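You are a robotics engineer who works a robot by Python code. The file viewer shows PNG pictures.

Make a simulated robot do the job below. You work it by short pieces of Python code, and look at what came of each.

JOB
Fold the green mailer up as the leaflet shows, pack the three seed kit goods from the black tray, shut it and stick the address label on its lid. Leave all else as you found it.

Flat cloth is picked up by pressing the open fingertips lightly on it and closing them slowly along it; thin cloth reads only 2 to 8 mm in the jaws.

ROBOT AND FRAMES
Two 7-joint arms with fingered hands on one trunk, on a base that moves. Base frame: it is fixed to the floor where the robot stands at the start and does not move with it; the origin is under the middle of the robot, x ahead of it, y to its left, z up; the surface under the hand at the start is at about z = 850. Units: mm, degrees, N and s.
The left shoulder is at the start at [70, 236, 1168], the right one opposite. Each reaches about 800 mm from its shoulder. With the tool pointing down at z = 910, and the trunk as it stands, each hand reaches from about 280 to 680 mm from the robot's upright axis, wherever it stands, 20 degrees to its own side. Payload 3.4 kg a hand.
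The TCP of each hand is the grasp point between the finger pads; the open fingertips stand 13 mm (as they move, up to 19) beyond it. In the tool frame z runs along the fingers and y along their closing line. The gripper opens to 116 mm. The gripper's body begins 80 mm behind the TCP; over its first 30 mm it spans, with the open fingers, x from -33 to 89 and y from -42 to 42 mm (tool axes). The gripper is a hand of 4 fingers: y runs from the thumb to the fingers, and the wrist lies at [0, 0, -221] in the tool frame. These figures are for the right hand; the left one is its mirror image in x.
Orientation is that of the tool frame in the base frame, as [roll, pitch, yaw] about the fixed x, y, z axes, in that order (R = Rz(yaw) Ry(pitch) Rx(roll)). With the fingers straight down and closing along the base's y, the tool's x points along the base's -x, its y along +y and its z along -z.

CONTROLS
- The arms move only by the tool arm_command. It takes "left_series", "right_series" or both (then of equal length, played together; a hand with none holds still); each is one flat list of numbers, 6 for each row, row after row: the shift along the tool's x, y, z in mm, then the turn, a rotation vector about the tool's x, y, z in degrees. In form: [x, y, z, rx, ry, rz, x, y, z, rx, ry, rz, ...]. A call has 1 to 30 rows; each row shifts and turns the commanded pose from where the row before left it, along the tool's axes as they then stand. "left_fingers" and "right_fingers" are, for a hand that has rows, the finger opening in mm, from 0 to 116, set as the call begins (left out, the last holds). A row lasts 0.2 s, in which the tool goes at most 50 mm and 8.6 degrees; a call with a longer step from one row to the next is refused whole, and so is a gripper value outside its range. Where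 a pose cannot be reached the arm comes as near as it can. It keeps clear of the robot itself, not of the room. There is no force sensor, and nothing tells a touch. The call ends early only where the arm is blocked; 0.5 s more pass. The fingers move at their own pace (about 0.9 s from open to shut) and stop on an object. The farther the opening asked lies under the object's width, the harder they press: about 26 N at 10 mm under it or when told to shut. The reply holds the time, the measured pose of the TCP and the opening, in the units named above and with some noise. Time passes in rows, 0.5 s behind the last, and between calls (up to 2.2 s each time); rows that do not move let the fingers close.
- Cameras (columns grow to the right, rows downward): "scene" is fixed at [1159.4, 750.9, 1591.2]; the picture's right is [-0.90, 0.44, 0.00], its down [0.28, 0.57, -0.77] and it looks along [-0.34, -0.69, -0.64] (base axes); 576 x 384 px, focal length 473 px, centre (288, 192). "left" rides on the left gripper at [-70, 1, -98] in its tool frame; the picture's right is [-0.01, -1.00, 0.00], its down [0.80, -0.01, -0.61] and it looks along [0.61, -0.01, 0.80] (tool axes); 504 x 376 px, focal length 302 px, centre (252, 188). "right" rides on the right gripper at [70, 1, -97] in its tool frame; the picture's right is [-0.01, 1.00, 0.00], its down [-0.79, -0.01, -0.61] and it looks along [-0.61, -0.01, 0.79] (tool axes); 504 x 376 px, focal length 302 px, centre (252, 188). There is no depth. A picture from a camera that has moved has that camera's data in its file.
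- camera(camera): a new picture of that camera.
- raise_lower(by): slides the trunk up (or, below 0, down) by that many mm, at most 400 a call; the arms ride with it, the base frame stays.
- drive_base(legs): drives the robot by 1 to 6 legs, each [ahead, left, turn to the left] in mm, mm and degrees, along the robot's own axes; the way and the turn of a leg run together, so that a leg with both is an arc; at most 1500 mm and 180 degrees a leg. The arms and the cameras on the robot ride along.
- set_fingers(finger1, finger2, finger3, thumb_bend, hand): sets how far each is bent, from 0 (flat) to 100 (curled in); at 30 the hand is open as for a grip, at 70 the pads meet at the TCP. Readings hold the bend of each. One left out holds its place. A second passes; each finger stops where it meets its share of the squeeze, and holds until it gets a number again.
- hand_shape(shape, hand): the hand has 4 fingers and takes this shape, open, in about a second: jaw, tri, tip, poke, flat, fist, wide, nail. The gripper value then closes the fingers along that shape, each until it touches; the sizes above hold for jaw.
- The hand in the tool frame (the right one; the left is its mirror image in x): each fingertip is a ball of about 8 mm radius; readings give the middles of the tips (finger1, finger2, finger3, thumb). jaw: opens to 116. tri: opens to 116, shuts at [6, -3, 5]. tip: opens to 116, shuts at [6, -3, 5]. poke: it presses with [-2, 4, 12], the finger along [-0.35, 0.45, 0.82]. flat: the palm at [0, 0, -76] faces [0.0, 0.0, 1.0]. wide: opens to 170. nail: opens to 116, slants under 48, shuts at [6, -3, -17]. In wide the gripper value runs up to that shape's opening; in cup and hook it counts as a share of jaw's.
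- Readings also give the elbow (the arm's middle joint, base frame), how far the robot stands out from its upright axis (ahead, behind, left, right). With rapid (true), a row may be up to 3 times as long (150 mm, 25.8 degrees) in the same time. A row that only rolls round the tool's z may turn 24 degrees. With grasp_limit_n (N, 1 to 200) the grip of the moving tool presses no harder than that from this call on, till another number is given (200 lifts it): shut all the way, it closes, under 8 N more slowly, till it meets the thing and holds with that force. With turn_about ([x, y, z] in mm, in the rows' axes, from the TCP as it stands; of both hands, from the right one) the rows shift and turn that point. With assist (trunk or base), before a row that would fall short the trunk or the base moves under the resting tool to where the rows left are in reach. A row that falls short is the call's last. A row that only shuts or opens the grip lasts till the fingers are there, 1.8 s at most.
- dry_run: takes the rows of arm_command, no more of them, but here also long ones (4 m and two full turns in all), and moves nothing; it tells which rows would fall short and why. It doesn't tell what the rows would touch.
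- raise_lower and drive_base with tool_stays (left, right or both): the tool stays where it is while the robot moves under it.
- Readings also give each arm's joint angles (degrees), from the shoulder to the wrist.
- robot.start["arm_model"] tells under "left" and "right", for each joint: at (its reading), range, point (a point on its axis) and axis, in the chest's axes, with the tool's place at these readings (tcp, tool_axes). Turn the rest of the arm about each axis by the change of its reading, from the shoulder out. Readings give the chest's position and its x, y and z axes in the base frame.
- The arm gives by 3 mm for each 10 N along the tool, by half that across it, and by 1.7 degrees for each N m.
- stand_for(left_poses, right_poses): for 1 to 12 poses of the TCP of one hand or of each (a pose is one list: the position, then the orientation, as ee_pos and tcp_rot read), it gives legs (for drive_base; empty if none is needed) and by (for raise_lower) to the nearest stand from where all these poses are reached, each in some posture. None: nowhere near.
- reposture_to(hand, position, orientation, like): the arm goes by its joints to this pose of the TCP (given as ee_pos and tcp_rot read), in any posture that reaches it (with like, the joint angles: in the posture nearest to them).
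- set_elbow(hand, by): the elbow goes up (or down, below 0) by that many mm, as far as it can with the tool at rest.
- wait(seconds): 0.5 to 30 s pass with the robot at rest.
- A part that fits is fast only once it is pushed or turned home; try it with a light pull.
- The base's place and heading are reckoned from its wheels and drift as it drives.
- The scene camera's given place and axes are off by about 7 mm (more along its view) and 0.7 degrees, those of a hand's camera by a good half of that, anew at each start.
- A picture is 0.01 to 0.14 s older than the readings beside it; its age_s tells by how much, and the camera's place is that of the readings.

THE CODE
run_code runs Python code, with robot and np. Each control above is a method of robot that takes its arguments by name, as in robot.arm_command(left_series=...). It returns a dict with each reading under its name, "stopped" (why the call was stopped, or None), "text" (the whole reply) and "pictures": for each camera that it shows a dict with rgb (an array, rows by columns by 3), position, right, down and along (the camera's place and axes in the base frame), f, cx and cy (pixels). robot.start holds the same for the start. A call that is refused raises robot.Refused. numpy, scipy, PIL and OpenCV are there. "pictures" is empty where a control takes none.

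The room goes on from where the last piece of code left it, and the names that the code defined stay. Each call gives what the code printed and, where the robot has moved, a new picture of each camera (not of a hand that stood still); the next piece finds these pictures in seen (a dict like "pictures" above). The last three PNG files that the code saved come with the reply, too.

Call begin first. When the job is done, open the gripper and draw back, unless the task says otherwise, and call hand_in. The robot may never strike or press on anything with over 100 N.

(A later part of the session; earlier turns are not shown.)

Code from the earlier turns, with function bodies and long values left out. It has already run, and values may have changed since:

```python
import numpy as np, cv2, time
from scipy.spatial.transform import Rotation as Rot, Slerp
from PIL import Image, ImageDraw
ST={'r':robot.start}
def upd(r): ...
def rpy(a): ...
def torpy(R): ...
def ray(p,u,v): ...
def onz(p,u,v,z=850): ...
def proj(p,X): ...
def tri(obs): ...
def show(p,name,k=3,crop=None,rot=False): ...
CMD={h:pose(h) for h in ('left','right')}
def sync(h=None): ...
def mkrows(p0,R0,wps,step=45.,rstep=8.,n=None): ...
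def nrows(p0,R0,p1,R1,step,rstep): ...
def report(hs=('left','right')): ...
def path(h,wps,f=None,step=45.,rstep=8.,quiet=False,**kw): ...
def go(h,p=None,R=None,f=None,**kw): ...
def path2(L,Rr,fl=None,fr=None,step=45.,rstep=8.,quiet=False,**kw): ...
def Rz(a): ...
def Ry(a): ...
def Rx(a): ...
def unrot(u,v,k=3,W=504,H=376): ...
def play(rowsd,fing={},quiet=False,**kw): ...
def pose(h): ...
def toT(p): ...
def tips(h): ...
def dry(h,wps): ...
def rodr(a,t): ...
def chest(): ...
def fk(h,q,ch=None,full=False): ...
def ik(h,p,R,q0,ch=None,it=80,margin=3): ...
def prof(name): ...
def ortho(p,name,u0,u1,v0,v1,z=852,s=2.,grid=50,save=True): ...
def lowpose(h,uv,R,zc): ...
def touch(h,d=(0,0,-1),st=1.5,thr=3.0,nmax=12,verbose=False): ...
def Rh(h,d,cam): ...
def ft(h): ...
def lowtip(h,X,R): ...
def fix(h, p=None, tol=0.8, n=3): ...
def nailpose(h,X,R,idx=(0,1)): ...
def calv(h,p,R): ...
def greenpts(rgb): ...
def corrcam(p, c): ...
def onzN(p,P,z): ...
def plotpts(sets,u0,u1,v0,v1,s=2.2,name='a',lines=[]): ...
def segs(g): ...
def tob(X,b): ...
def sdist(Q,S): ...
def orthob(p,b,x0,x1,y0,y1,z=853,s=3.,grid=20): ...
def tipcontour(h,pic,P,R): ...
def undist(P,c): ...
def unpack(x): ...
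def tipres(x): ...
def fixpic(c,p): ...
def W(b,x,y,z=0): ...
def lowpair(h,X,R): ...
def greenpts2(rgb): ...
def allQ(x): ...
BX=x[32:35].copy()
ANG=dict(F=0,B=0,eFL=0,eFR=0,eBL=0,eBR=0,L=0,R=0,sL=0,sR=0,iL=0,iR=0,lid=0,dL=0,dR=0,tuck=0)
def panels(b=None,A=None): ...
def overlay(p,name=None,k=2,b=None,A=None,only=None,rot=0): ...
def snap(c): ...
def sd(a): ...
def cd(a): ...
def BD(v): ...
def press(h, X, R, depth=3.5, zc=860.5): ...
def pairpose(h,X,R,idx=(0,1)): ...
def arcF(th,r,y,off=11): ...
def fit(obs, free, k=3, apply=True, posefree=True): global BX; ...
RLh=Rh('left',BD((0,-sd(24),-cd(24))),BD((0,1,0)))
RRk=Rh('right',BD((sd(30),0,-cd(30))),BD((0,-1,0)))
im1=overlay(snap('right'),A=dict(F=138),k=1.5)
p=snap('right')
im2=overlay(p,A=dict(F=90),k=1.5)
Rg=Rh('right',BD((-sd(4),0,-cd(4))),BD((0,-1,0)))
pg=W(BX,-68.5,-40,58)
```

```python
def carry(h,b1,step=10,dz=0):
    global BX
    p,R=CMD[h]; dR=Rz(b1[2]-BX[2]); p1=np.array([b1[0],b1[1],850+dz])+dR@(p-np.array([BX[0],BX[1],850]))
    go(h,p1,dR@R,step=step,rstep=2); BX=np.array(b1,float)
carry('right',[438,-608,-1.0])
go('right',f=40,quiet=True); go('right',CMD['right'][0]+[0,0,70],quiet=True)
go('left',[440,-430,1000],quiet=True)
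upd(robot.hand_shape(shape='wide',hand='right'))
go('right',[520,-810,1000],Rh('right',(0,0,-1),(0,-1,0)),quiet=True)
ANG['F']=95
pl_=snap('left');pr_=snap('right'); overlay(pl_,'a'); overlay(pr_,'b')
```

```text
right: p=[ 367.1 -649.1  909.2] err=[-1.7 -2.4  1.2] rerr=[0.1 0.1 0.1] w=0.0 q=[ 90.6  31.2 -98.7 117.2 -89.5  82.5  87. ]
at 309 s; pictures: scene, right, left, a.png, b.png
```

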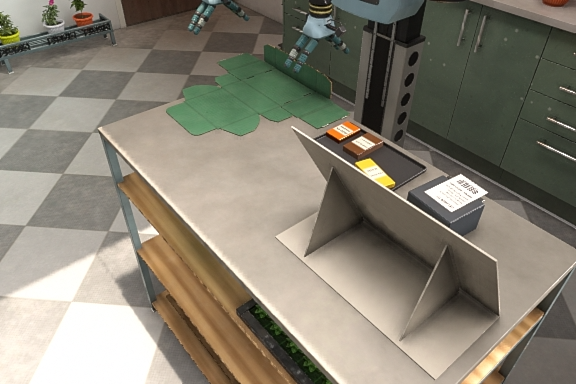

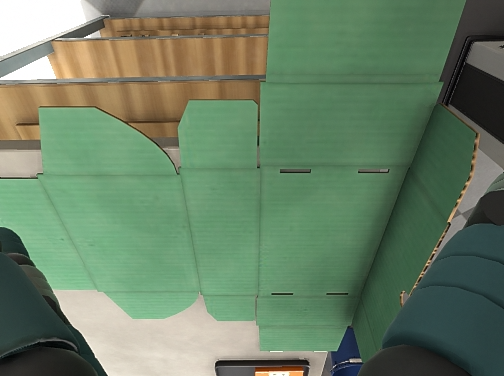

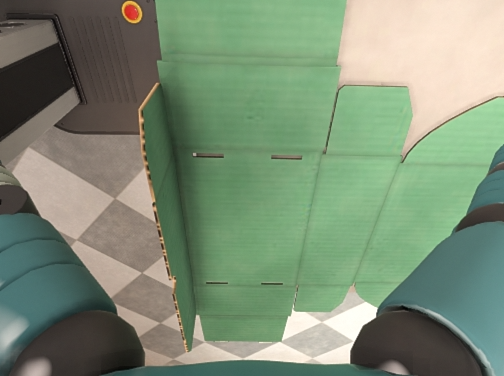

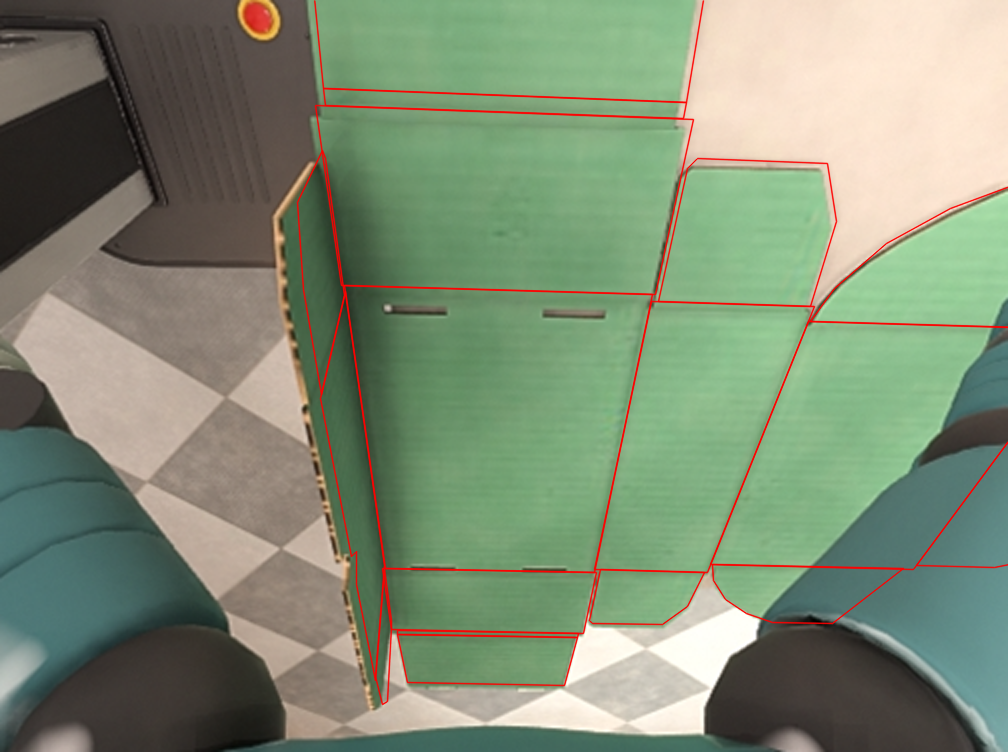

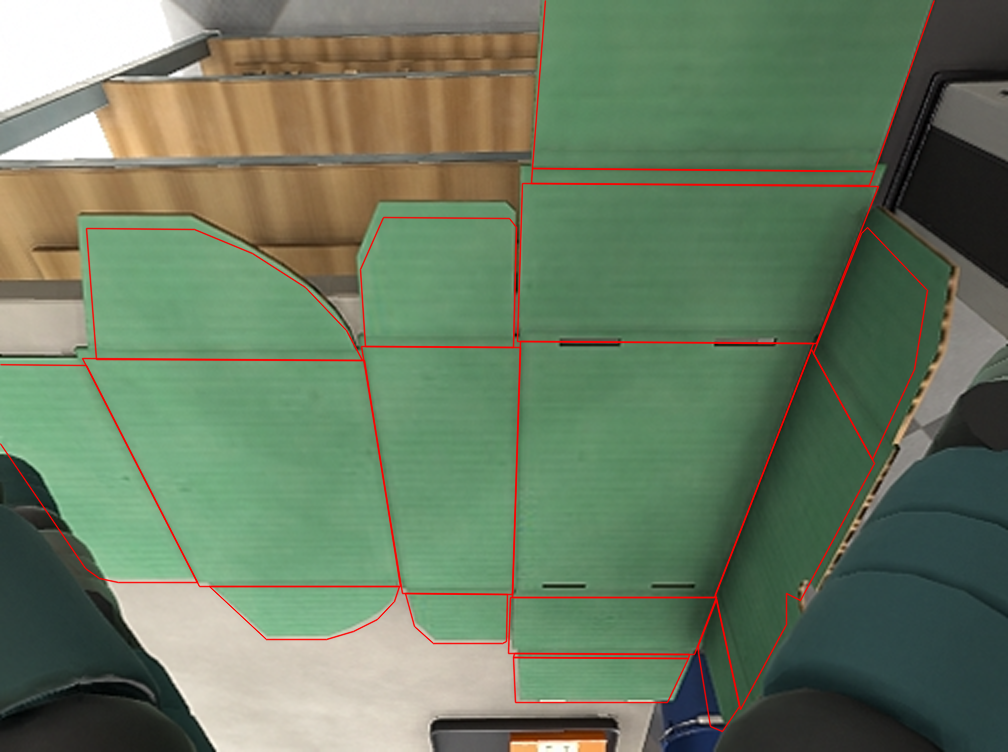

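```python
a,b=pl_,pr_
fit([(a,'L',73,187,681,129),(a,'base',38,101.5,574,314),(a,'base',-38,101.5,416,310),(a,'base',38,-101.5,544,568),(a,'eBL',131,172,821,171),(a,'eFL',-131,172,281,216),(a,'F',-149,105.5,308,405),(a,'F',-149,11,343,558),
     (b,'R',73,-187,521,167),(b,'R',-73,-187,884,166),(b,'base',38,-101.5,590,342),(b,'base',-38,-101.5,745,341),(b,'base',38,101.5,564,586),(b,'eBR',131,-172,379,203),(b,'eFR',-131,-172,950,268),(b,'F',-149,-105.5,893,448)],['F'],k=2)
print('dust',tob(onz(b,79/2,215/2,853)[None],BX),tob(onz(b,190/2,215/2,853)[None],BX),'lid corner',tob(onz(b,86/2,346/2,853)[None],BX),'table end',onz(b,20/2,298/2,850))
def lidpose(th,r=163,y=-105,yaw=0,pitch=0,roll=None,n=0):
    # hand with fingers along +y; tool x radial
    Rr=Ry(-(th if roll is None else roll)); R0=Rh('right',(sd(yaw)*cd(pitch),cd(yaw)*cd(pitch),-sd(pitch)),(1,0,0))
    return W(BX,71.5+r*cd(th)-n*sd(th),y,2+r*sd(th)+n*cd(th)), Rz(BX[2])@Rr@R0
def iktrack(h,wps,q0,ch=None,n=4,verbose=True):
    q=np.array(q0,float); p,R=fk(h,q,ch); worst=0
    for (p1,R1) in wps:
        rv=Rot.from_matrix(R.T@R1).as_rotvec()
        for k in range(1,n+1):
            q,e=ik(h,p+(p1-p)*k/n,R@Rot.from_rotvec(rv*k/n).as_matrix(),q,ch); worst=max(worst,e)
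        p,R=p1,R1
        if verbose: print(p,np.round(q),round(e,3),'elbow',fk(h,q,ch,True)[2][3])
    return worst,q
c0=chest(); ch=(np.array([70,-650,1030.]),c0[1])
wps=[(np.array([600,-850,950.]),Rh('right',(0,0.5,-0.8),(1,-0.3,0))),lidpose(0,y=-200,yaw=10),lidpose(0,y=-150,yaw=10)]+[lidpose(t,yaw=10*max(0,1-t/60)) for t in (20,40,60,90,120,150)]
iktrack('right',wps,ST['r']['right_joint angles'],ch)
```

```text
pose [ 436.9 -613.8   -0.6] {'F': 91.6} res [2.5 1.2 1.4 1.3 2.7 2.8 3.4 3.8 1.6 2.2 1.7 2.1 0.3 1.9 3.9 2. ]
dust [[ 257.6 -168.5]] [[ 211.3 -168.5]] lid corner [[ 282.6 -102. ]] table end [ 739.9 -743.7  850. ]
[ 600. -850.  950.] [ 94.  51. -77.  79. -63.  90. -43.] 0.0 elbow [  330.4 -1080.5  1051.5]
[ 669.4 -816.1  852. ] [  56.   41.  -59.   52.  -21.   73. -100.] 0.0 elbow [  331.  -1044.4   916.1]
[ 669.9 -766.1  852. ] [ 55.  38. -60.  58. -22.  65. -99.] 0.001 elbow [  334.4 -1035.3   909.8]
[ 660.5 -721.   907.7] [  57.   37.  -57.   66.  -26.   62. -112.] 0.002 elbow [  342.5 -1028.8   915.6]
[ 632.2 -720.7  956.8] [  57.   41.  -52.   75.  -28.   62. -123.] 0.001 elbow [  334.6 -1046.1   925.1]
[ 588.8 -720.3  993.2] [  56.   47.  -48.   88.  -32.   60. -134.] 0.002 elbow [  316.7 -1070.    932.6]
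[ 507.4 -719.5 1015. ] [  43.   58.  -37.  112.  -32.   52. -157.] 0.0 elbow [  264.6 -1108.2   930.7]
[ 425.9 -718.7  993.2] [   9.   41.   -2.  131.  -58.   62. -169.] 0.001 elbow [  198.  -1064.9   830.6]
[ 366.2 -718.1  933.5] [   7.   -5.   18.  141.  -82.  112. -169.] 0.428 elbow [ 195.7 -870.3  761.7]
at 309 s; pictures: none, as the robot has not moved
```

```python
def lidpose(th,r=163,y=-105,yaw=0,pitch=0,roll=None,n=0):
    Rr=Ry(-(th if roll is None else roll)); R0=Rh('right',(sd(yaw)*cd(pitch),cd(yaw)*cd(pitch),-sd(pitch)),(-1,0,0))
    return W(BX,71.5+r*cd(th)-n*sd(th),y,2+r*sd(th)+n*cd(th)), Rz(BX[2])@Rr@R0
for cpos in ([70,-650,1030.],[70,-660,1080.]):
    ch=(np.array(cpos),c0[1]); print(cpos)
    wps=[(np.array([600,-850,950.]),Rh('right',(0,0.5,-0.8),(-1,-0.3,0))),lidpose(0,y=-200,yaw=12),lidpose(0,y=-150,yaw=12)]+[lidpose(t,yaw=12*max(0,1-t/90),pitch=-15*max(0,(t-60)/90)) for t in (20,40,60,90,120,150)]
    iktrack('right',wps,ST['r']['right_joint angles'],ch)
    RLt=Rh('left',(0,-sd(45),-cd(45)),(0,0,1))
    iktrack('left',[(np.array([440,-480,1000.]),Rh('left',(0,-0.3,-1),(-1,0,0))),(W(BX,-15,40,60),RLt),(W(BX,-15,40,25),RLt),(W(BX,0,140,25),RLt)],ST['r']['left_joint angles'],ch)
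    iktrack('left',[(np.array([440,-480,1000.]),Rh('left',(0,-0.3,-1),(1,0,0))),(W(BX,-15,40,60),RLt),(W(BX,-15,40,25),RLt),(W(BX,0,140,25),RLt)],ST['r']['left_joint angles'],ch)
```

```text
[70, -650, 1030.0]
[ 600. -850.  950.] [100.  52. -85.  79. -58.  87. 107.] 0.001 elbow [  326.9 -1081.8  1065.2]
[ 669.4 -816.1  852. ] [ 59.  45. -69.  57. -12.  68.  76.] 0.002 elbow [  327.2 -1057.5   929.7]
[ 669.9 -766.1  852. ] [ 59.  42. -70.  62. -12.  60.  76.] 0.001 elbow [  333.  -1047.8   924.6]
[ 660.5 -721.   907.7] [ 60.  41. -66.  69. -15.  56.  63.] 0.002 elbow [  339.5 -1042.6   929.2]
[ 632.2 -720.7  956.8] [ 60.  45. -61.  78. -18.  56.  50.] 0.001 elbow [  329.6 -1059.5   937.9]
[ 588.8 -720.3  993.2] [ 59.  51. -56.  90. -21.  55.  38.] 0.001 elbow [  310.6 -1081.6   945.1]
[ 507.4 -719.5 1015. ] [ 54.  59. -49. 107. -24.  56.  16.] 0.0 elbow [  278.3 -1108.3   951.3]
[ 425.9 -718.7  993.2] [ 42.  69. -40. 124. -26.  54. -12.] 0.0 elbow [  230.8 -1134.6   960.1]
[ 366.2 -718.1  933.5] [ 27.  82. -36. 138. -28.  46. -48.] 0.0 elbow [  183.9 -1154.    993.2]
[ 440. -480. 1000.] [ 133.   61. -103.  116.  -52.   89.  147.] 0.0 elbow [ 254.5 -187.8 1132.5]
[ 422.3 -573.7  910. ] [ 133.   54. -144.  121.   -4.   40.  169.] 0.368 elbow [ 277.7 -201.3 1131.3]
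[ 422.3 -573.7  875. ] [ 128.   55. -144.  122.   -7.   36.  169.] 0.325 elbow [ 282.9 -197.8 1115.4]
[ 438.2 -473.8  875. ] [ 128.   71. -144.  110.  -21.   59.  169.] 0.34 elbow [ 229.  -159.  1075.5]
[ 440. -480. 1000.] [119.  61. -88. 116. -56.  94. -30.] 0.001 elbow [ 269.8 -186.3 1106.7]
[ 422.3 -573.7  910. ] [  93.   70.  -86.  132.  -60.   56. -125.] 0.0 elbow [ 252.8 -165.1 1039.4]
[ 422.3 -573.7  875. ] [  90.   71.  -89.  132.  -64.   52. -127.] 0.001 elbow [ 251.7 -164.4 1029.8]
[ 438.2 -473.8  875. ] [  88.   85.  -88.  125.  -53.   63. -149.] 0.0 elbow [ 187.7 -143.5 1029.5]
[70, -660, 1080.0]
[ 600. -850.  950.] [ 95.  53. -87.  83. -60.  81. 106.] 0.001 elbow [  326.1 -1095.   1097.4]
[ 669.4 -816.1  852. ] [ 56.  38. -69.  47. -12.  71.  70.] 0.0 elbow [  335.7 -1042.3   958.3]
[ 669.9 -766.1  852. ] [ 55.  36. -69.  53. -13.  63.  70.] 0.001 elbow [  338.7 -1033.5   953. ]
[ 660.5 -721.   907.7] [ 56.  36. -66.  63. -16.  58.  57.] 0.002 elbow [  341.4 -1034.    958. ]
[ 632.2 -720.7  956.8] [ 56.  41. -61.  74. -18.  57.  44.] 0.001 elbow [  329.5 -1056.4   966.5]
[ 588.8 -720.3  993.2] [ 53.  48. -57.  88. -22.  55.  32.] 0.001 elbow [  308.9 -1082.4   973.6]
[ 507.4 -719.5 1015. ] [ 48.  57. -50. 106. -26.  55.  10.] 0.0 elbow [  275.  -1112.1   981. ]
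[ 425.9 -718.7  993.2] [ 35.  67. -43. 122. -29.  53. -18.] 0.0 elbow [  229.3 -1138.5   989.6]
[ 366.2 -718.1  933.5] [ 21.  77. -40. 135. -37.  45. -51.] 0.0 elbow [  188.8 -1157.   1012.1]
[ 440. -480. 1000.] [ 128.   65. -106.  122.  -58.   84.  145.] 0.0 elbow [ 247.8 -185.6 1159.7]
[ 422.3 -573.7  910. ] [ 125.   58. -144.  121.  -11.   37.  169.] 0.315 elbow [ 277.9 -200.  1152.7]
[ 422.3 -573.7  875. ] [ 120.   58. -144.  121.  -14.   32.  169.] 0.266 elbow [ 282.8 -199.2 1139.4]
[ 438.2 -473.8  875. ] [ 122.   74. -144.  111.  -27.   55.  169.] 0.261 elbow [ 222.2 -164.1 1108.4]
[ 440. -480. 1000.] [116.  66. -93. 122. -61.  88. -32.] 0.001 elbow [ 257.  -183.9 1138.2]
[ 422.3 -573.7  910. ] [  92.   72.  -95.  132.  -64.   50. -131.] 0.0 elbow [ 243.4 -170.7 1081.2]
[ 422.3 -573.7  875. ] [  88.   72.  -98.  131.  -67.   46. -134.] 0.001 elbow [ 245.7 -171.8 1072.1]
[ 438.2 -473.8  875. ] [  87.   85.  -96.  123.  -55.   58. -156.] 0.0 elbow [ 184.9 -153.  1074.3]
at 309 s; pictures: none, as the robot has not moved
```

```python
upd(robot.hand_shape(shape='jaw',hand='left'));upd(robot.hand_shape(shape='jaw',hand='right'))
r=upd(robot.drive_base(legs=[[52,-52,0]])); print(r['stopped']); sync()
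r=upd(robot.raise_lower(by=-95,tool_stays='both')); print(r['stopped']); sync(); print(chest()[0])
go('left',[440,-440,1000],Rh('left',(0,0,-1),(0,1,0)),f=116,quiet=True)
go('right',[600,-880,980],Rh('right',(0,0.3,-0.9),(-0.3,-1,0)),f=116)
pl_=snap('left');pr_=snap('right'); overlay(pl_,'a'); overlay(pr_,'b')
```

```text
None
None
[  67.2 -649.3 1084. ]
 right: p=[ 598.8 -880.1  981. ] err=[-1.2 -0.1  1. ] rerr=[-0.2 -0.1  0.2] w=115.7 q=[ 99.9  50.8 -84.9  80.7 -70.2  93.5  50.8]
at 317 s; pictures: scene, right, left, a.png, b.png
```

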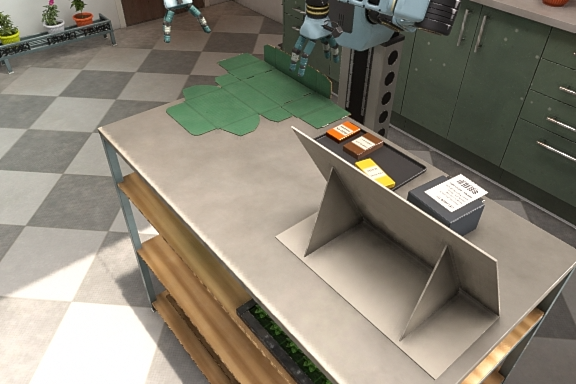

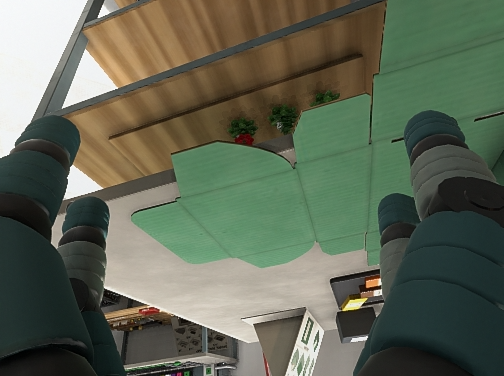

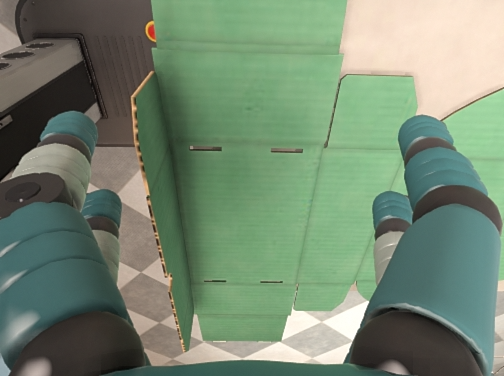

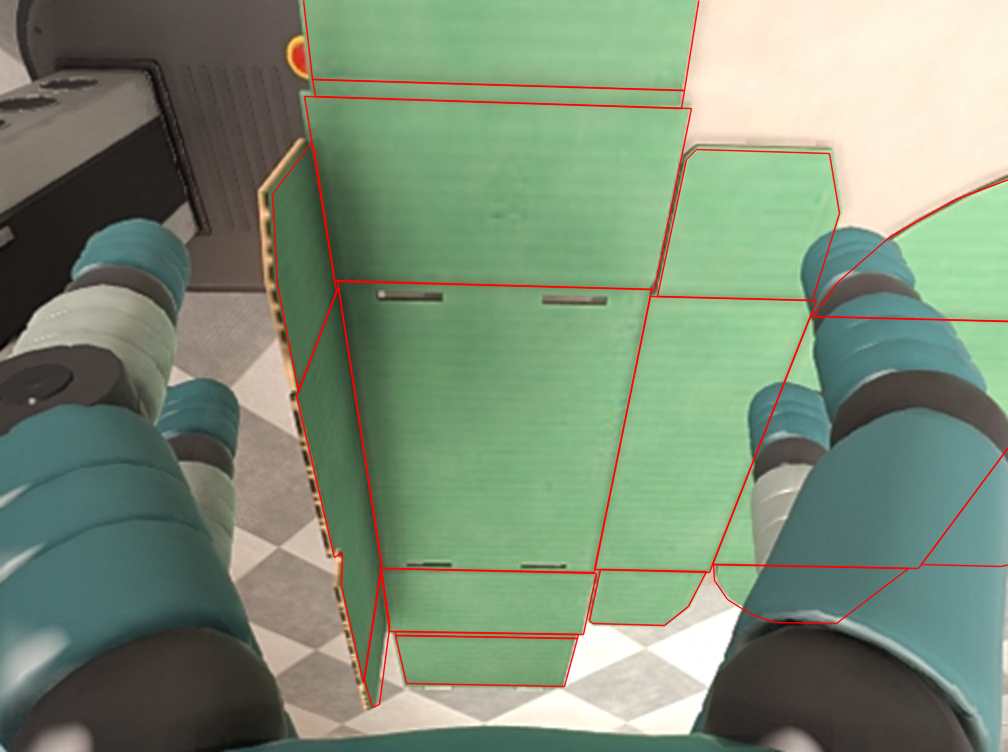

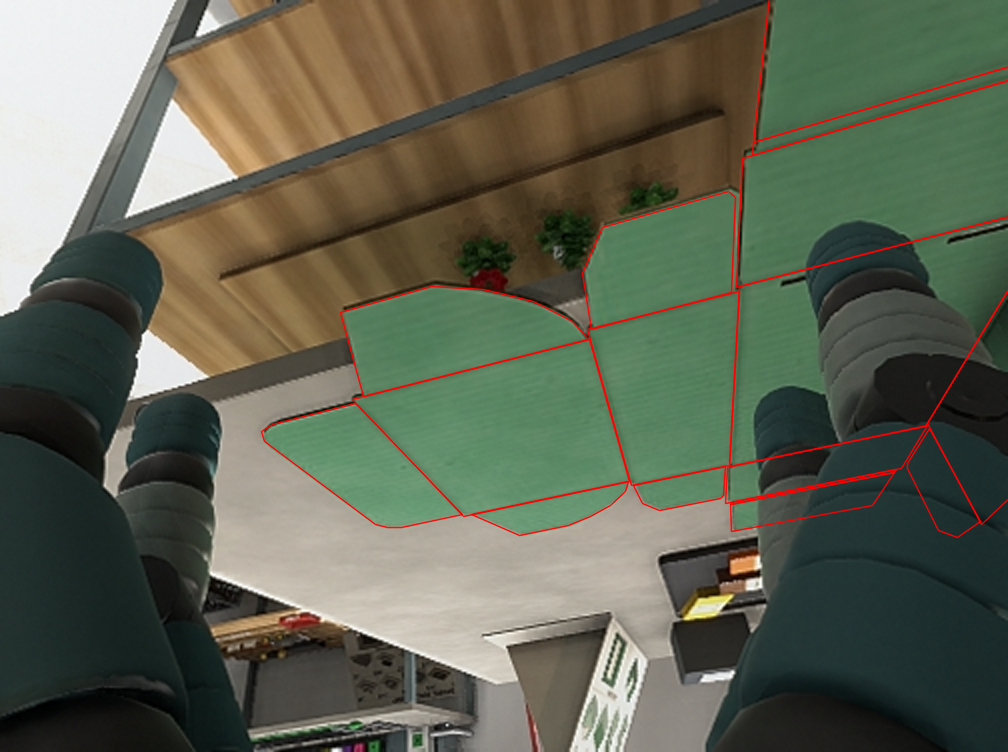

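```python
BX=BX+[-0.7,1,0]; ANG['F']=90.5
RLh=Rh('left',BD((0,-sd(35),-cd(35))),BD((0,1,0)))
go('left',W(BX,-8,30,110),RLh,f=0,quiet=True); upd(robot.wait(seconds=0.6))
press('left',W(BX,-8,40),RLh,depth=5,zc=862.5)
p1,R1=lidpose(0,y=-235,yaw=8)
dry('right',[(p1+[0,-20,60],R1),(p1,R1)])
path('right',[(p1+[0,-20,70],R1),(p1,R1)],f=24)
go('right',*lidpose(0,y=-185,yaw=8),step=15); print(tips('right'))
overlay(snap('right'),'a')
```

```text
press left err [-0.2  0.2  3. ] tips z [863.5 885.4 884.2 863.7]
every row is in reach
 right: p=[ 667.8 -853.2  852.6] err=[-0.6 -3.1  0.6] rerr=[-0.1 -0.1  0.2] w=23.3 q=[ 61.8  27.4 -68.   16.7 -16.7  93.4  68.4]
 right: p=[ 667.7 -799.9  851.3] err=[-1.2  0.1 -0.7] rerr=[-0.2 -0.1  0.2] w=23.3 q=[ 57.4  32.7 -67.2  37.9 -16.4  78.7  70.7]
[[ 649.1 -792.   870.7]
 [ 686.4 -797.8  871. ]
 [ 687.  -797.7  831.4]
 [ 649.  -792.1  831.6]]
at 327 s; pictures: scene, right, left, a.png
```

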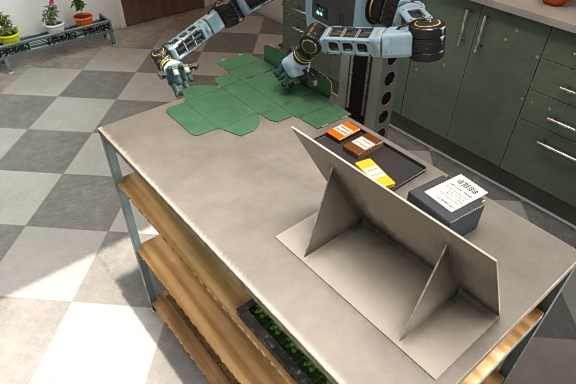

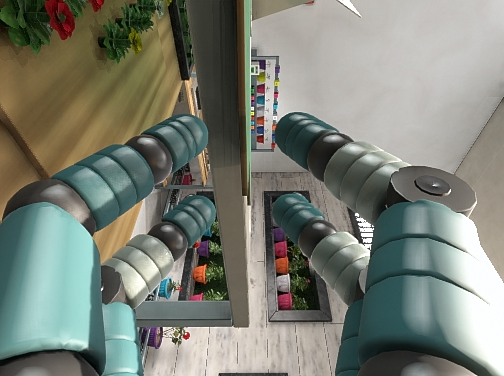

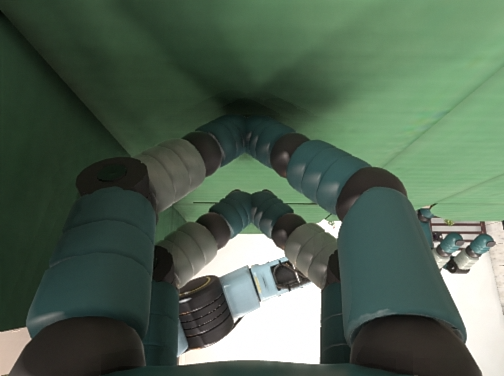

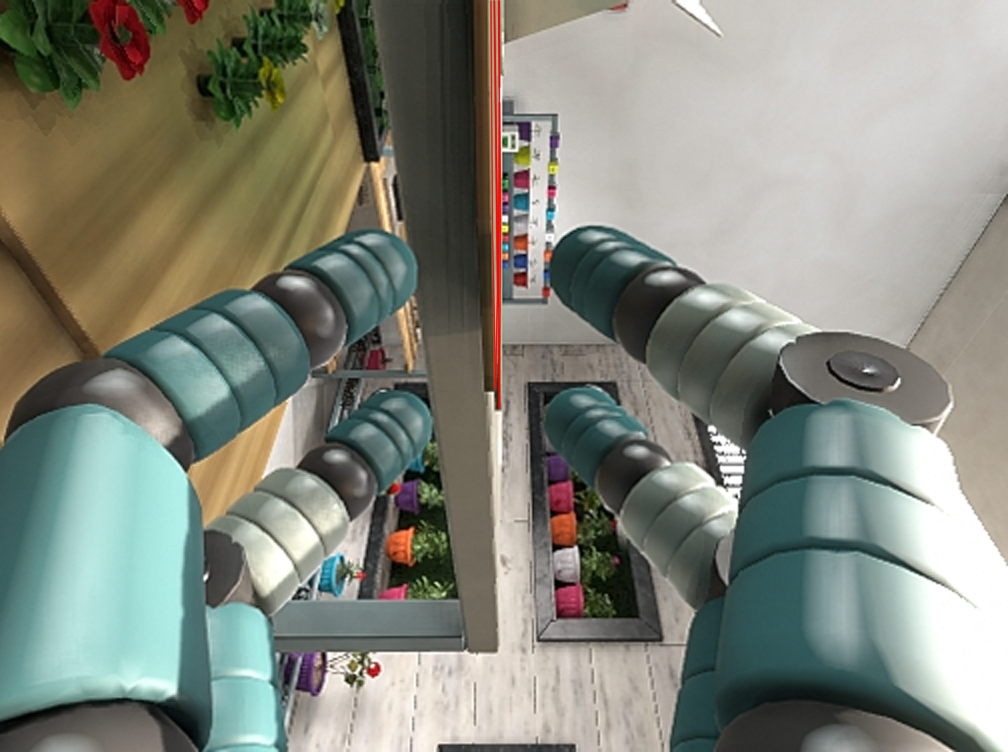

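```python
go('left',CMD['left'][0]+[0,0,-2],quiet=True)
def backpose(th,dl,y=-110,yaw=0,pitch=0,n=10):
    ph=th+dl
    X=W(BX,71.5+77.5*cd(th)+86*cd(ph)-n*sd(ph),y,2+77.5*sd(th)+86*sd(ph)+n*cd(ph))
    return X,lidpose(ph,yaw=yaw,pitch=pitch)[1]
path('right',[lidpose(0,y=-150,yaw=8),backpose(8,4,-150,8),backpose(16,8,-146,8),backpose(20,9,-125,6),backpose(25,11,-110,4),backpose(35,17,-110,2),backpose(45,22,-110,0)],step=12,rstep=5)
overlay(snap('right'),'a',A=dict(B=45,lid=22)); overlay(snap('scene'),'b',A=dict(B=45,lid=22),k=2)
```

```text
right: p=[ 584.5 -724.7  990.3] err=[-1.3 -0.4  0.4] rerr=[-0.1  0.  -0.1] w=23.4 q=[ 54.2  49.2 -55.5  86.7 -25.4  59.4  27.8]
at 333 s; pictures: scene, right, a.png, b.png
```

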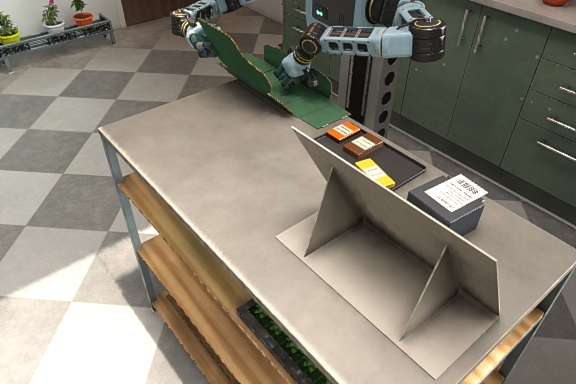

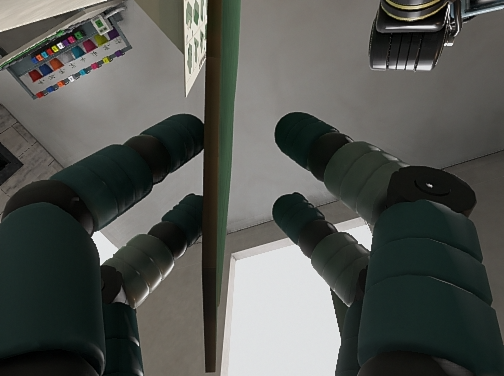

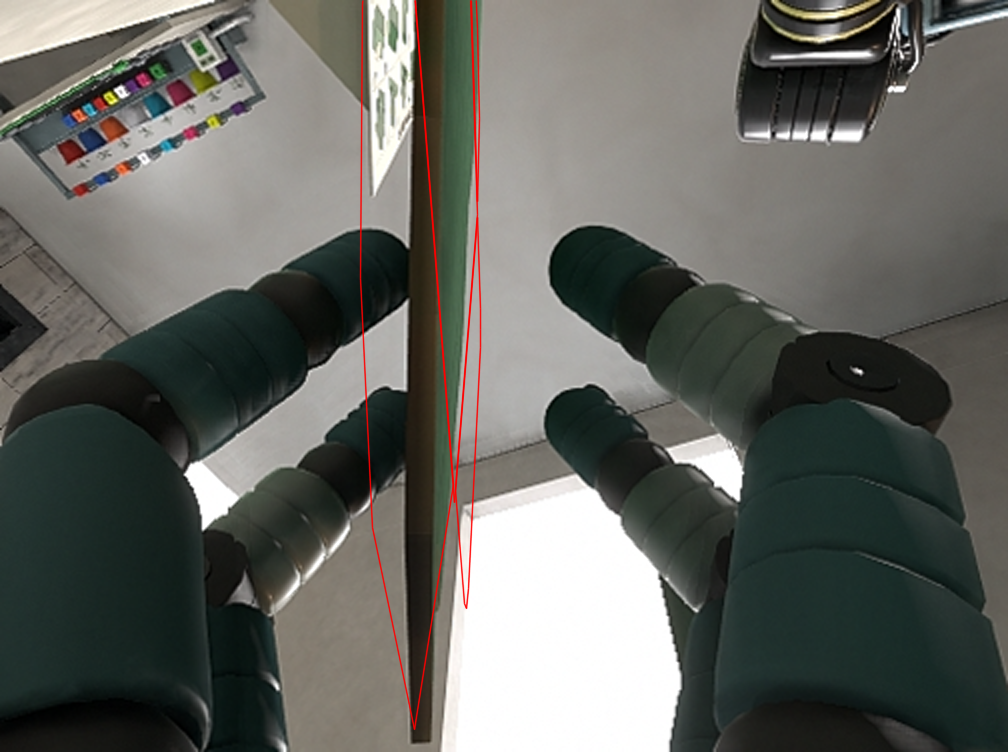

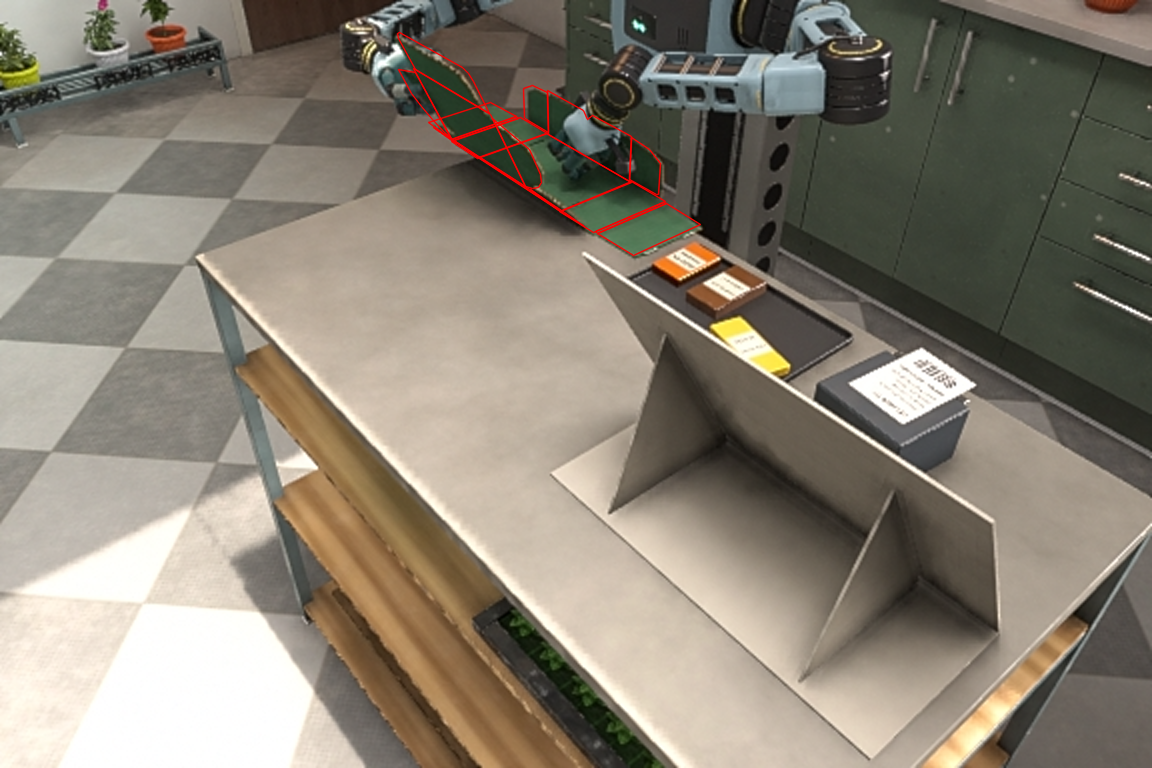

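```python
path('right',[backpose(t,20) for t in (55,65,75,82)],step=14,rstep=6)
im1=overlay(snap('scene'),A=dict(B=82,lid=20),k=3)[0:450,450:1150]
path('right',[backpose(70,14),backpose(55,7),backpose(40,0,n=0)],step=18,rstep=7)
im2=overlay(snap('scene'),A=dict(B=40,lid=0),k=3)[0:450,450:1150]
Image.fromarray(np.hstack([im1,im2])).save('a.png'); overlay(snap('right'),'b',A=dict(B=40,lid=0),k=1.5)
```

```text
right: p=[ 487.1 -724.1 1008. ] err=[-2.6 -0.8 -2.8] rerr=[-0.1  0.3 -0.3] w=23.8 q=[ 39.2  64.7 -45.  114.3 -23.8  48.7  -4.5]
 right: p=[ 630.4 -726.2  957. ] err=[-1.5 -1.4 -0.1] rerr=[ 0.2 -0.   0.2] w=23.4 q=[ 60.4  39.9 -63.1  66.9 -21.9  67.1  47.1]
at 338 s; pictures: scene, right, a.png, b.png
```

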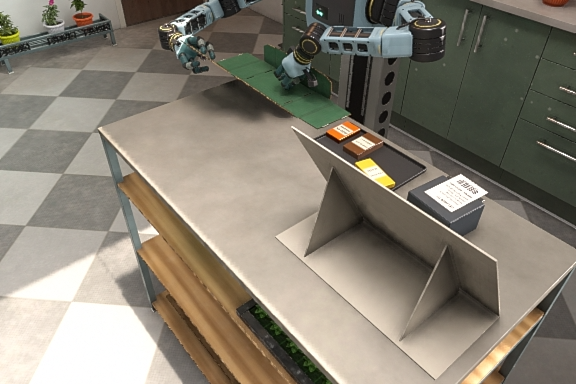

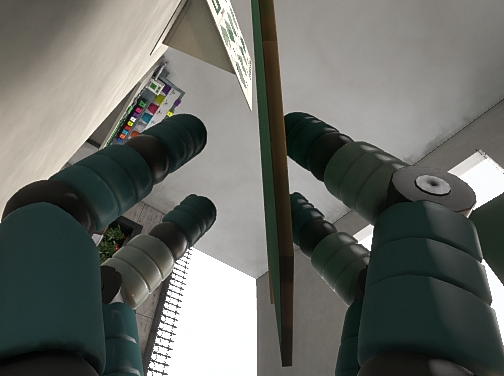

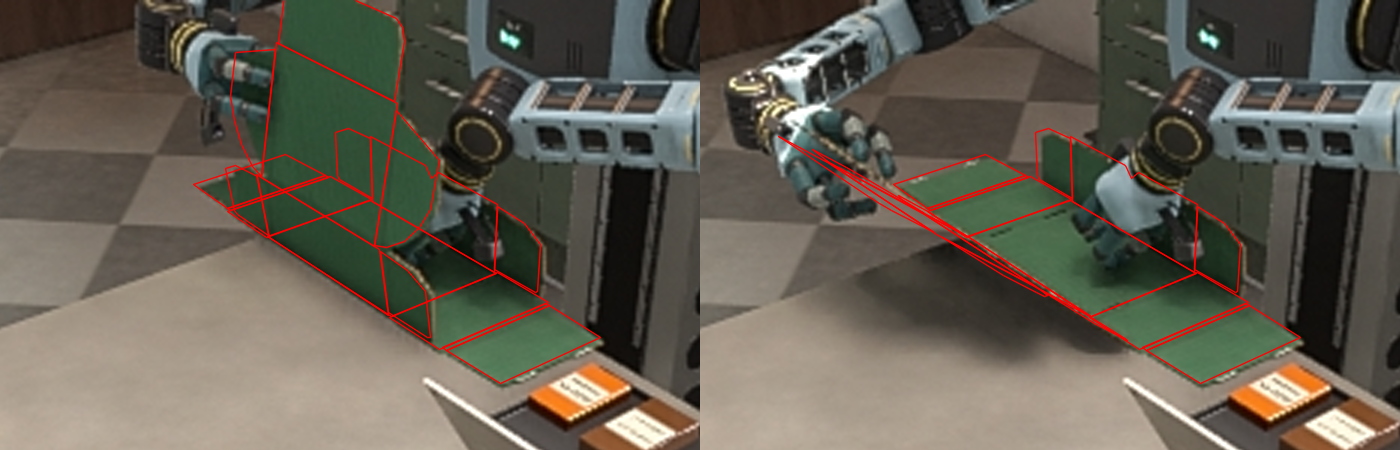

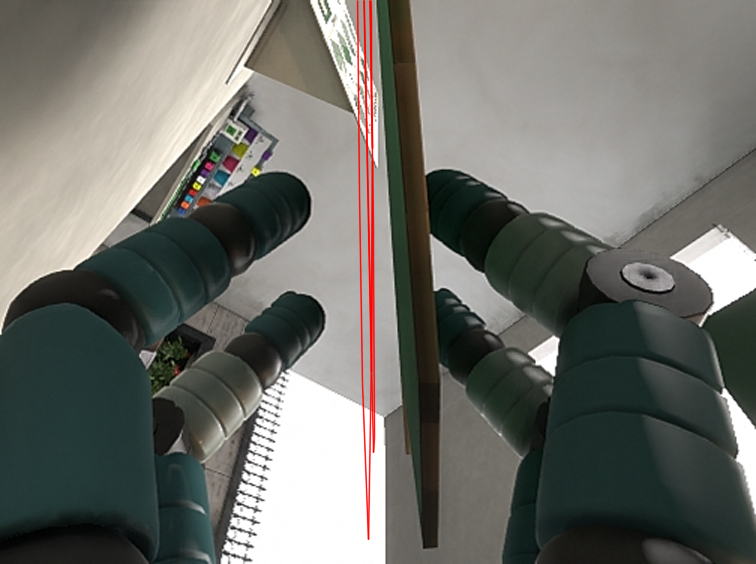

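```python
go('right',*backpose(47,1,n=0),step=12,quiet=True)
go('left',CMD['left'][0]+[0,10,25],quiet=True,step=15)
RLf=Rh('left',BD((0,-sd(12),-cd(12))),BD((0,1,0)))
path('left',[(W(BX,0,150,70),Rh('left',BD((0,-sd(25),-cd(25))),BD((0,1,0)))),(W(BX,8,225,60),RLf)],quiet=True)
go('left',f=70,quiet=True); upd(robot.wait(seconds=0.6))
press('left',W(BX,8,238),RLf,depth=7,zc=861.5)
overlay(snap('right'),'b',A=dict(B=47,lid=1),k=1.5);overlay(snap('left'),'a',A=dict(B=47,lid=1),k=2)
```

```text
press left err [0.2 0.5 3.4] tips z [862.4 868.9 869.6 862.7]
at 346 s; pictures: scene, right, left, b.png, a.png
```

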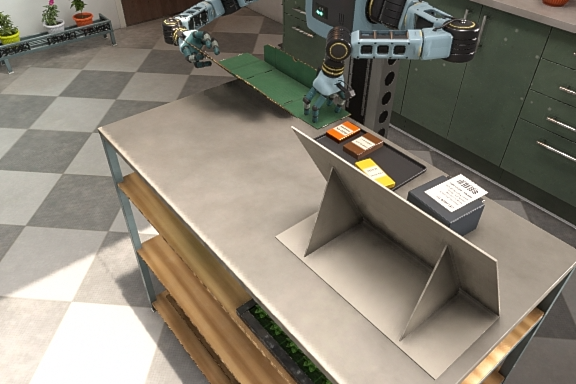

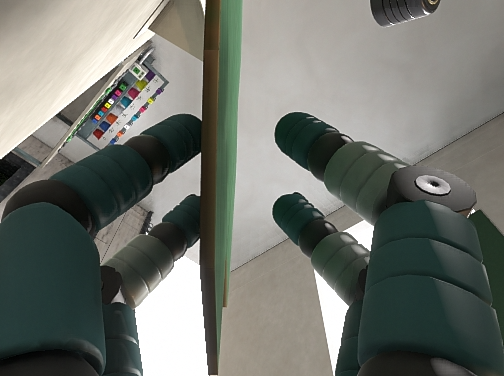

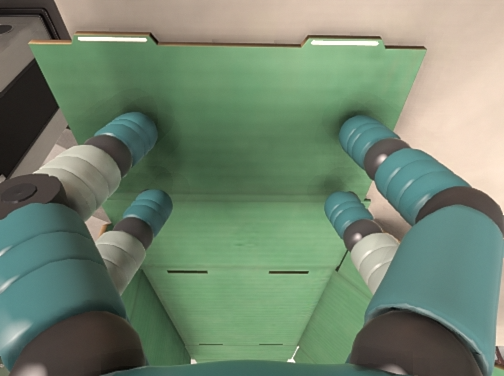

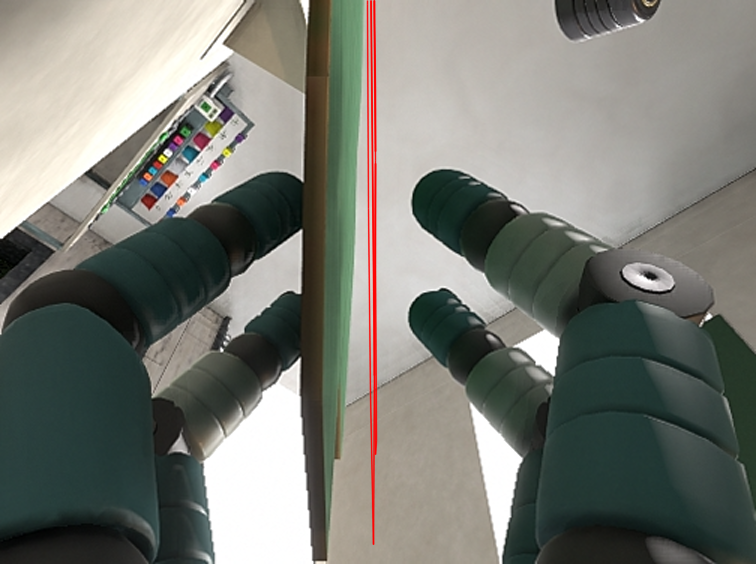

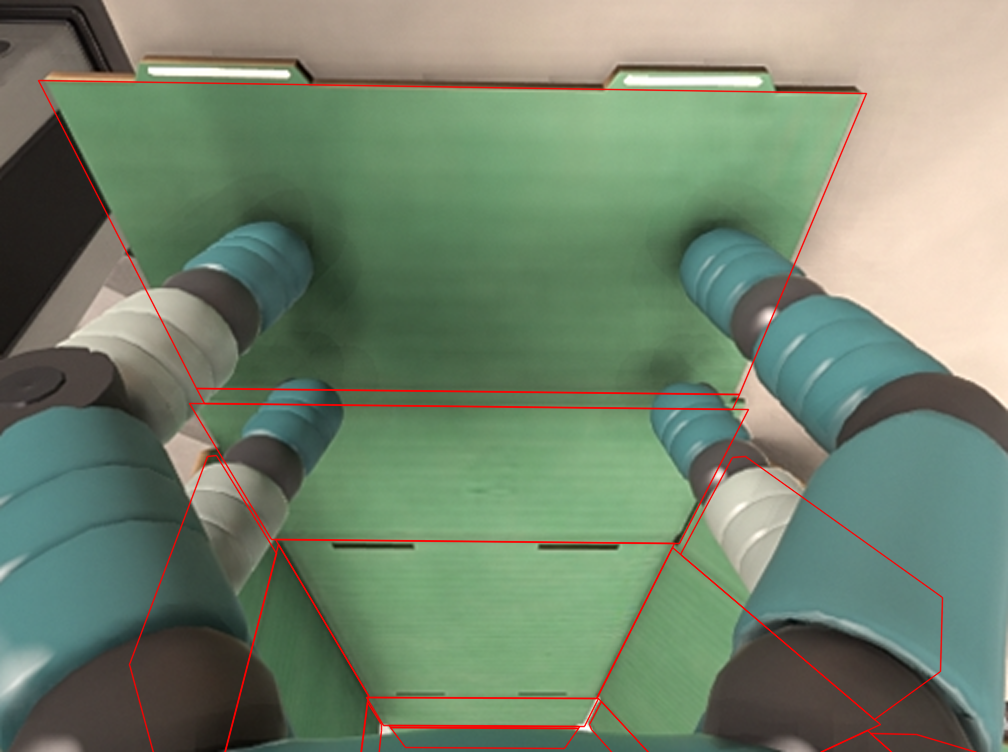

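```python
go('left',CMD['left'][0]+[0,0,-4],step=3); print(tips('left')[:,2])
path('right',[backpose(55,7),backpose(68,14),backpose(80,19),backpose(92,20),backpose(102,20),backpose(112,20)],step=14,rstep=6)
im1=overlay(snap('scene'),A=dict(B=112,lid=20),k=3)[0:450,450:1150]
pl_=snap('left')
path('right',[backpose(98,14),backpose(83,7),backpose(68,1,n=0)],step=18,rstep=7)
im2=overlay(snap('scene'),A=dict(B=68,lid=1),k=3)[0:450,450:1150]
Image.fromarray(np.hstack([im1,im2])).save('a.png'); overlay(pl_,'c',A=dict(B=112,lid=20),k=2); overlay(snap('right'),'b',A=dict(B=68,lid=1),k=1.5)
```

```text
left: p=[ 446.1 -391.3  870. ] err=[-0.1  0.   7.2] rerr=[ 1.  -0.4 -0.4] w=69.2 q=[ 106.3   77.9 -106.9  124.6  -80.    79.2   43.8]
[862.1 868.2 869.4 861.7]
 right: p=[ 412.2 -723.6  980.4] err=[-0.4 -1.  -0.7] rerr=[ 0.1 -0.3 -0.2] w=23.5 q=[ 15.3  75.6 -32.8 129.6 -17.4  42.7 -47.8]
 right: p=[ 564.1 -724.6 1004.6] err=[-2.4 -0.5  0.5] rerr=[-0.1  0.   0.1] w=23.5 q=[ 53.2  52.9 -54.8  93.2 -24.8  56.6  27.5]
at 353 s; pictures: scene, right, a.png, c.png, b.png
```

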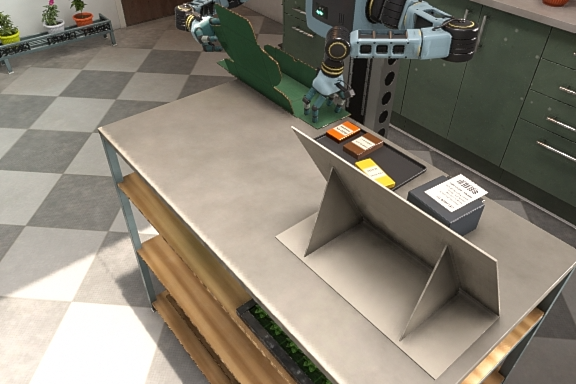

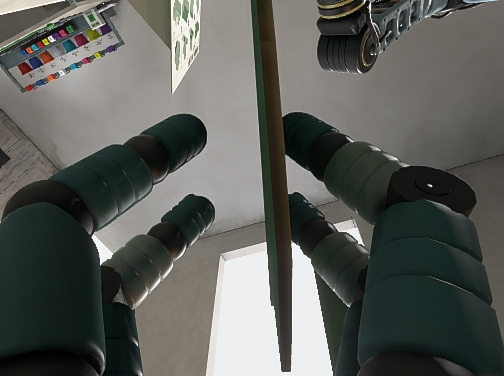

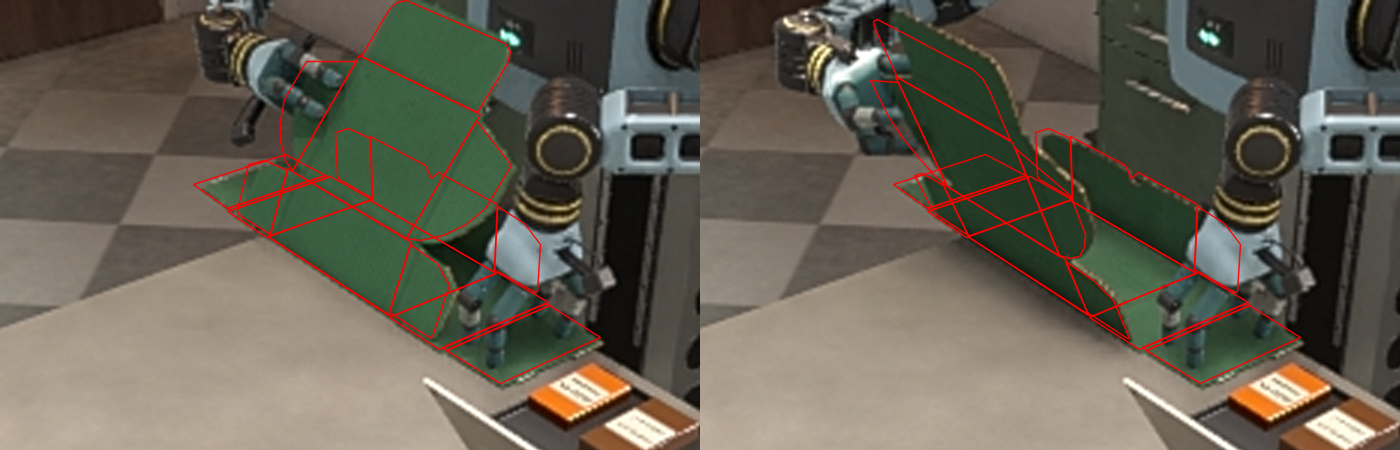

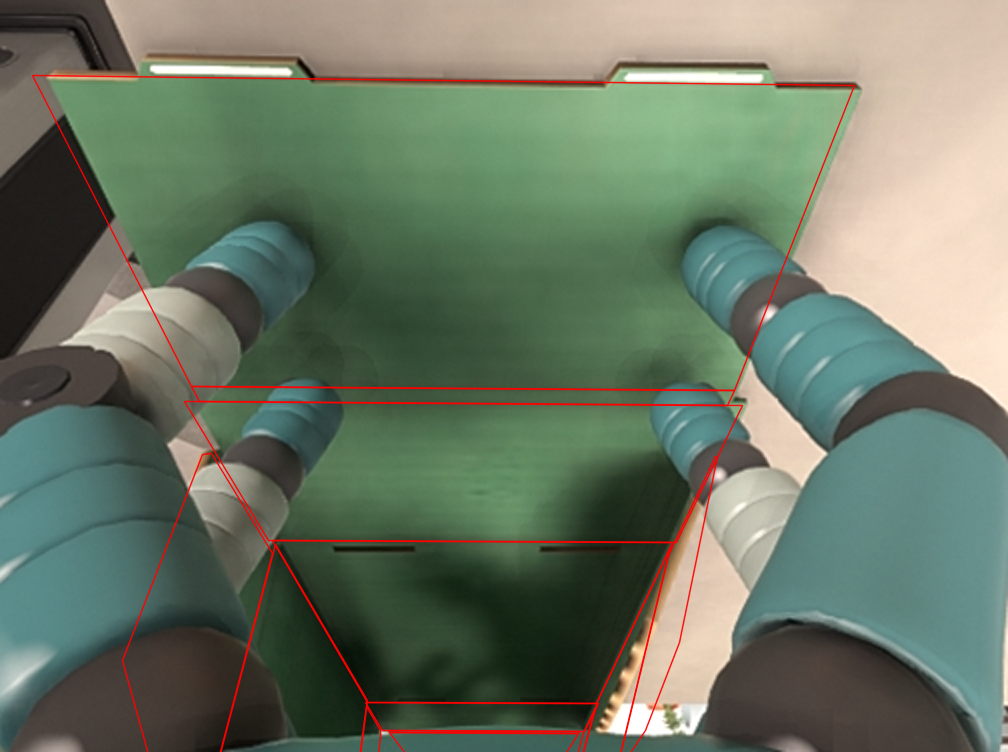

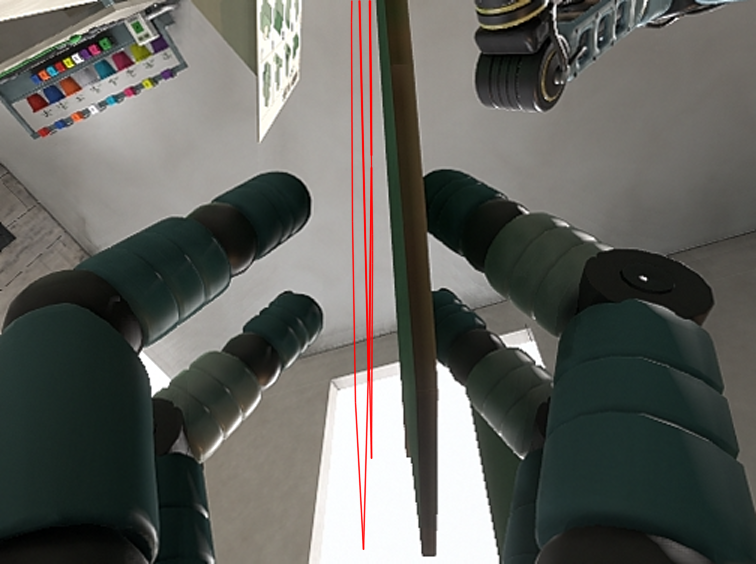

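```python
go('right',*backpose(75,1,n=0),step=12,quiet=True)
go('right',CMD['right'][0]+BD([0,-100,0]),step=20,quiet=True)
go('right',[500,-880,1010],Rh('right',(0,0.25,-1),(0,-1,0)),f=116)
pr_=snap('right'); overlay(pr_,'a',A=dict(B=78,lid=0),k=3)
```

```text
right: p=[ 498.1 -881.3 1009.1] err=[-1.9 -1.3 -0.9] rerr=[ 0.1 -0.2  0.2] w=115.6 q=[ 84.2  60.6 -57.4 106.6 -74.9 106.6  50.3]
at 358 s; pictures: scene, right, a.png
```

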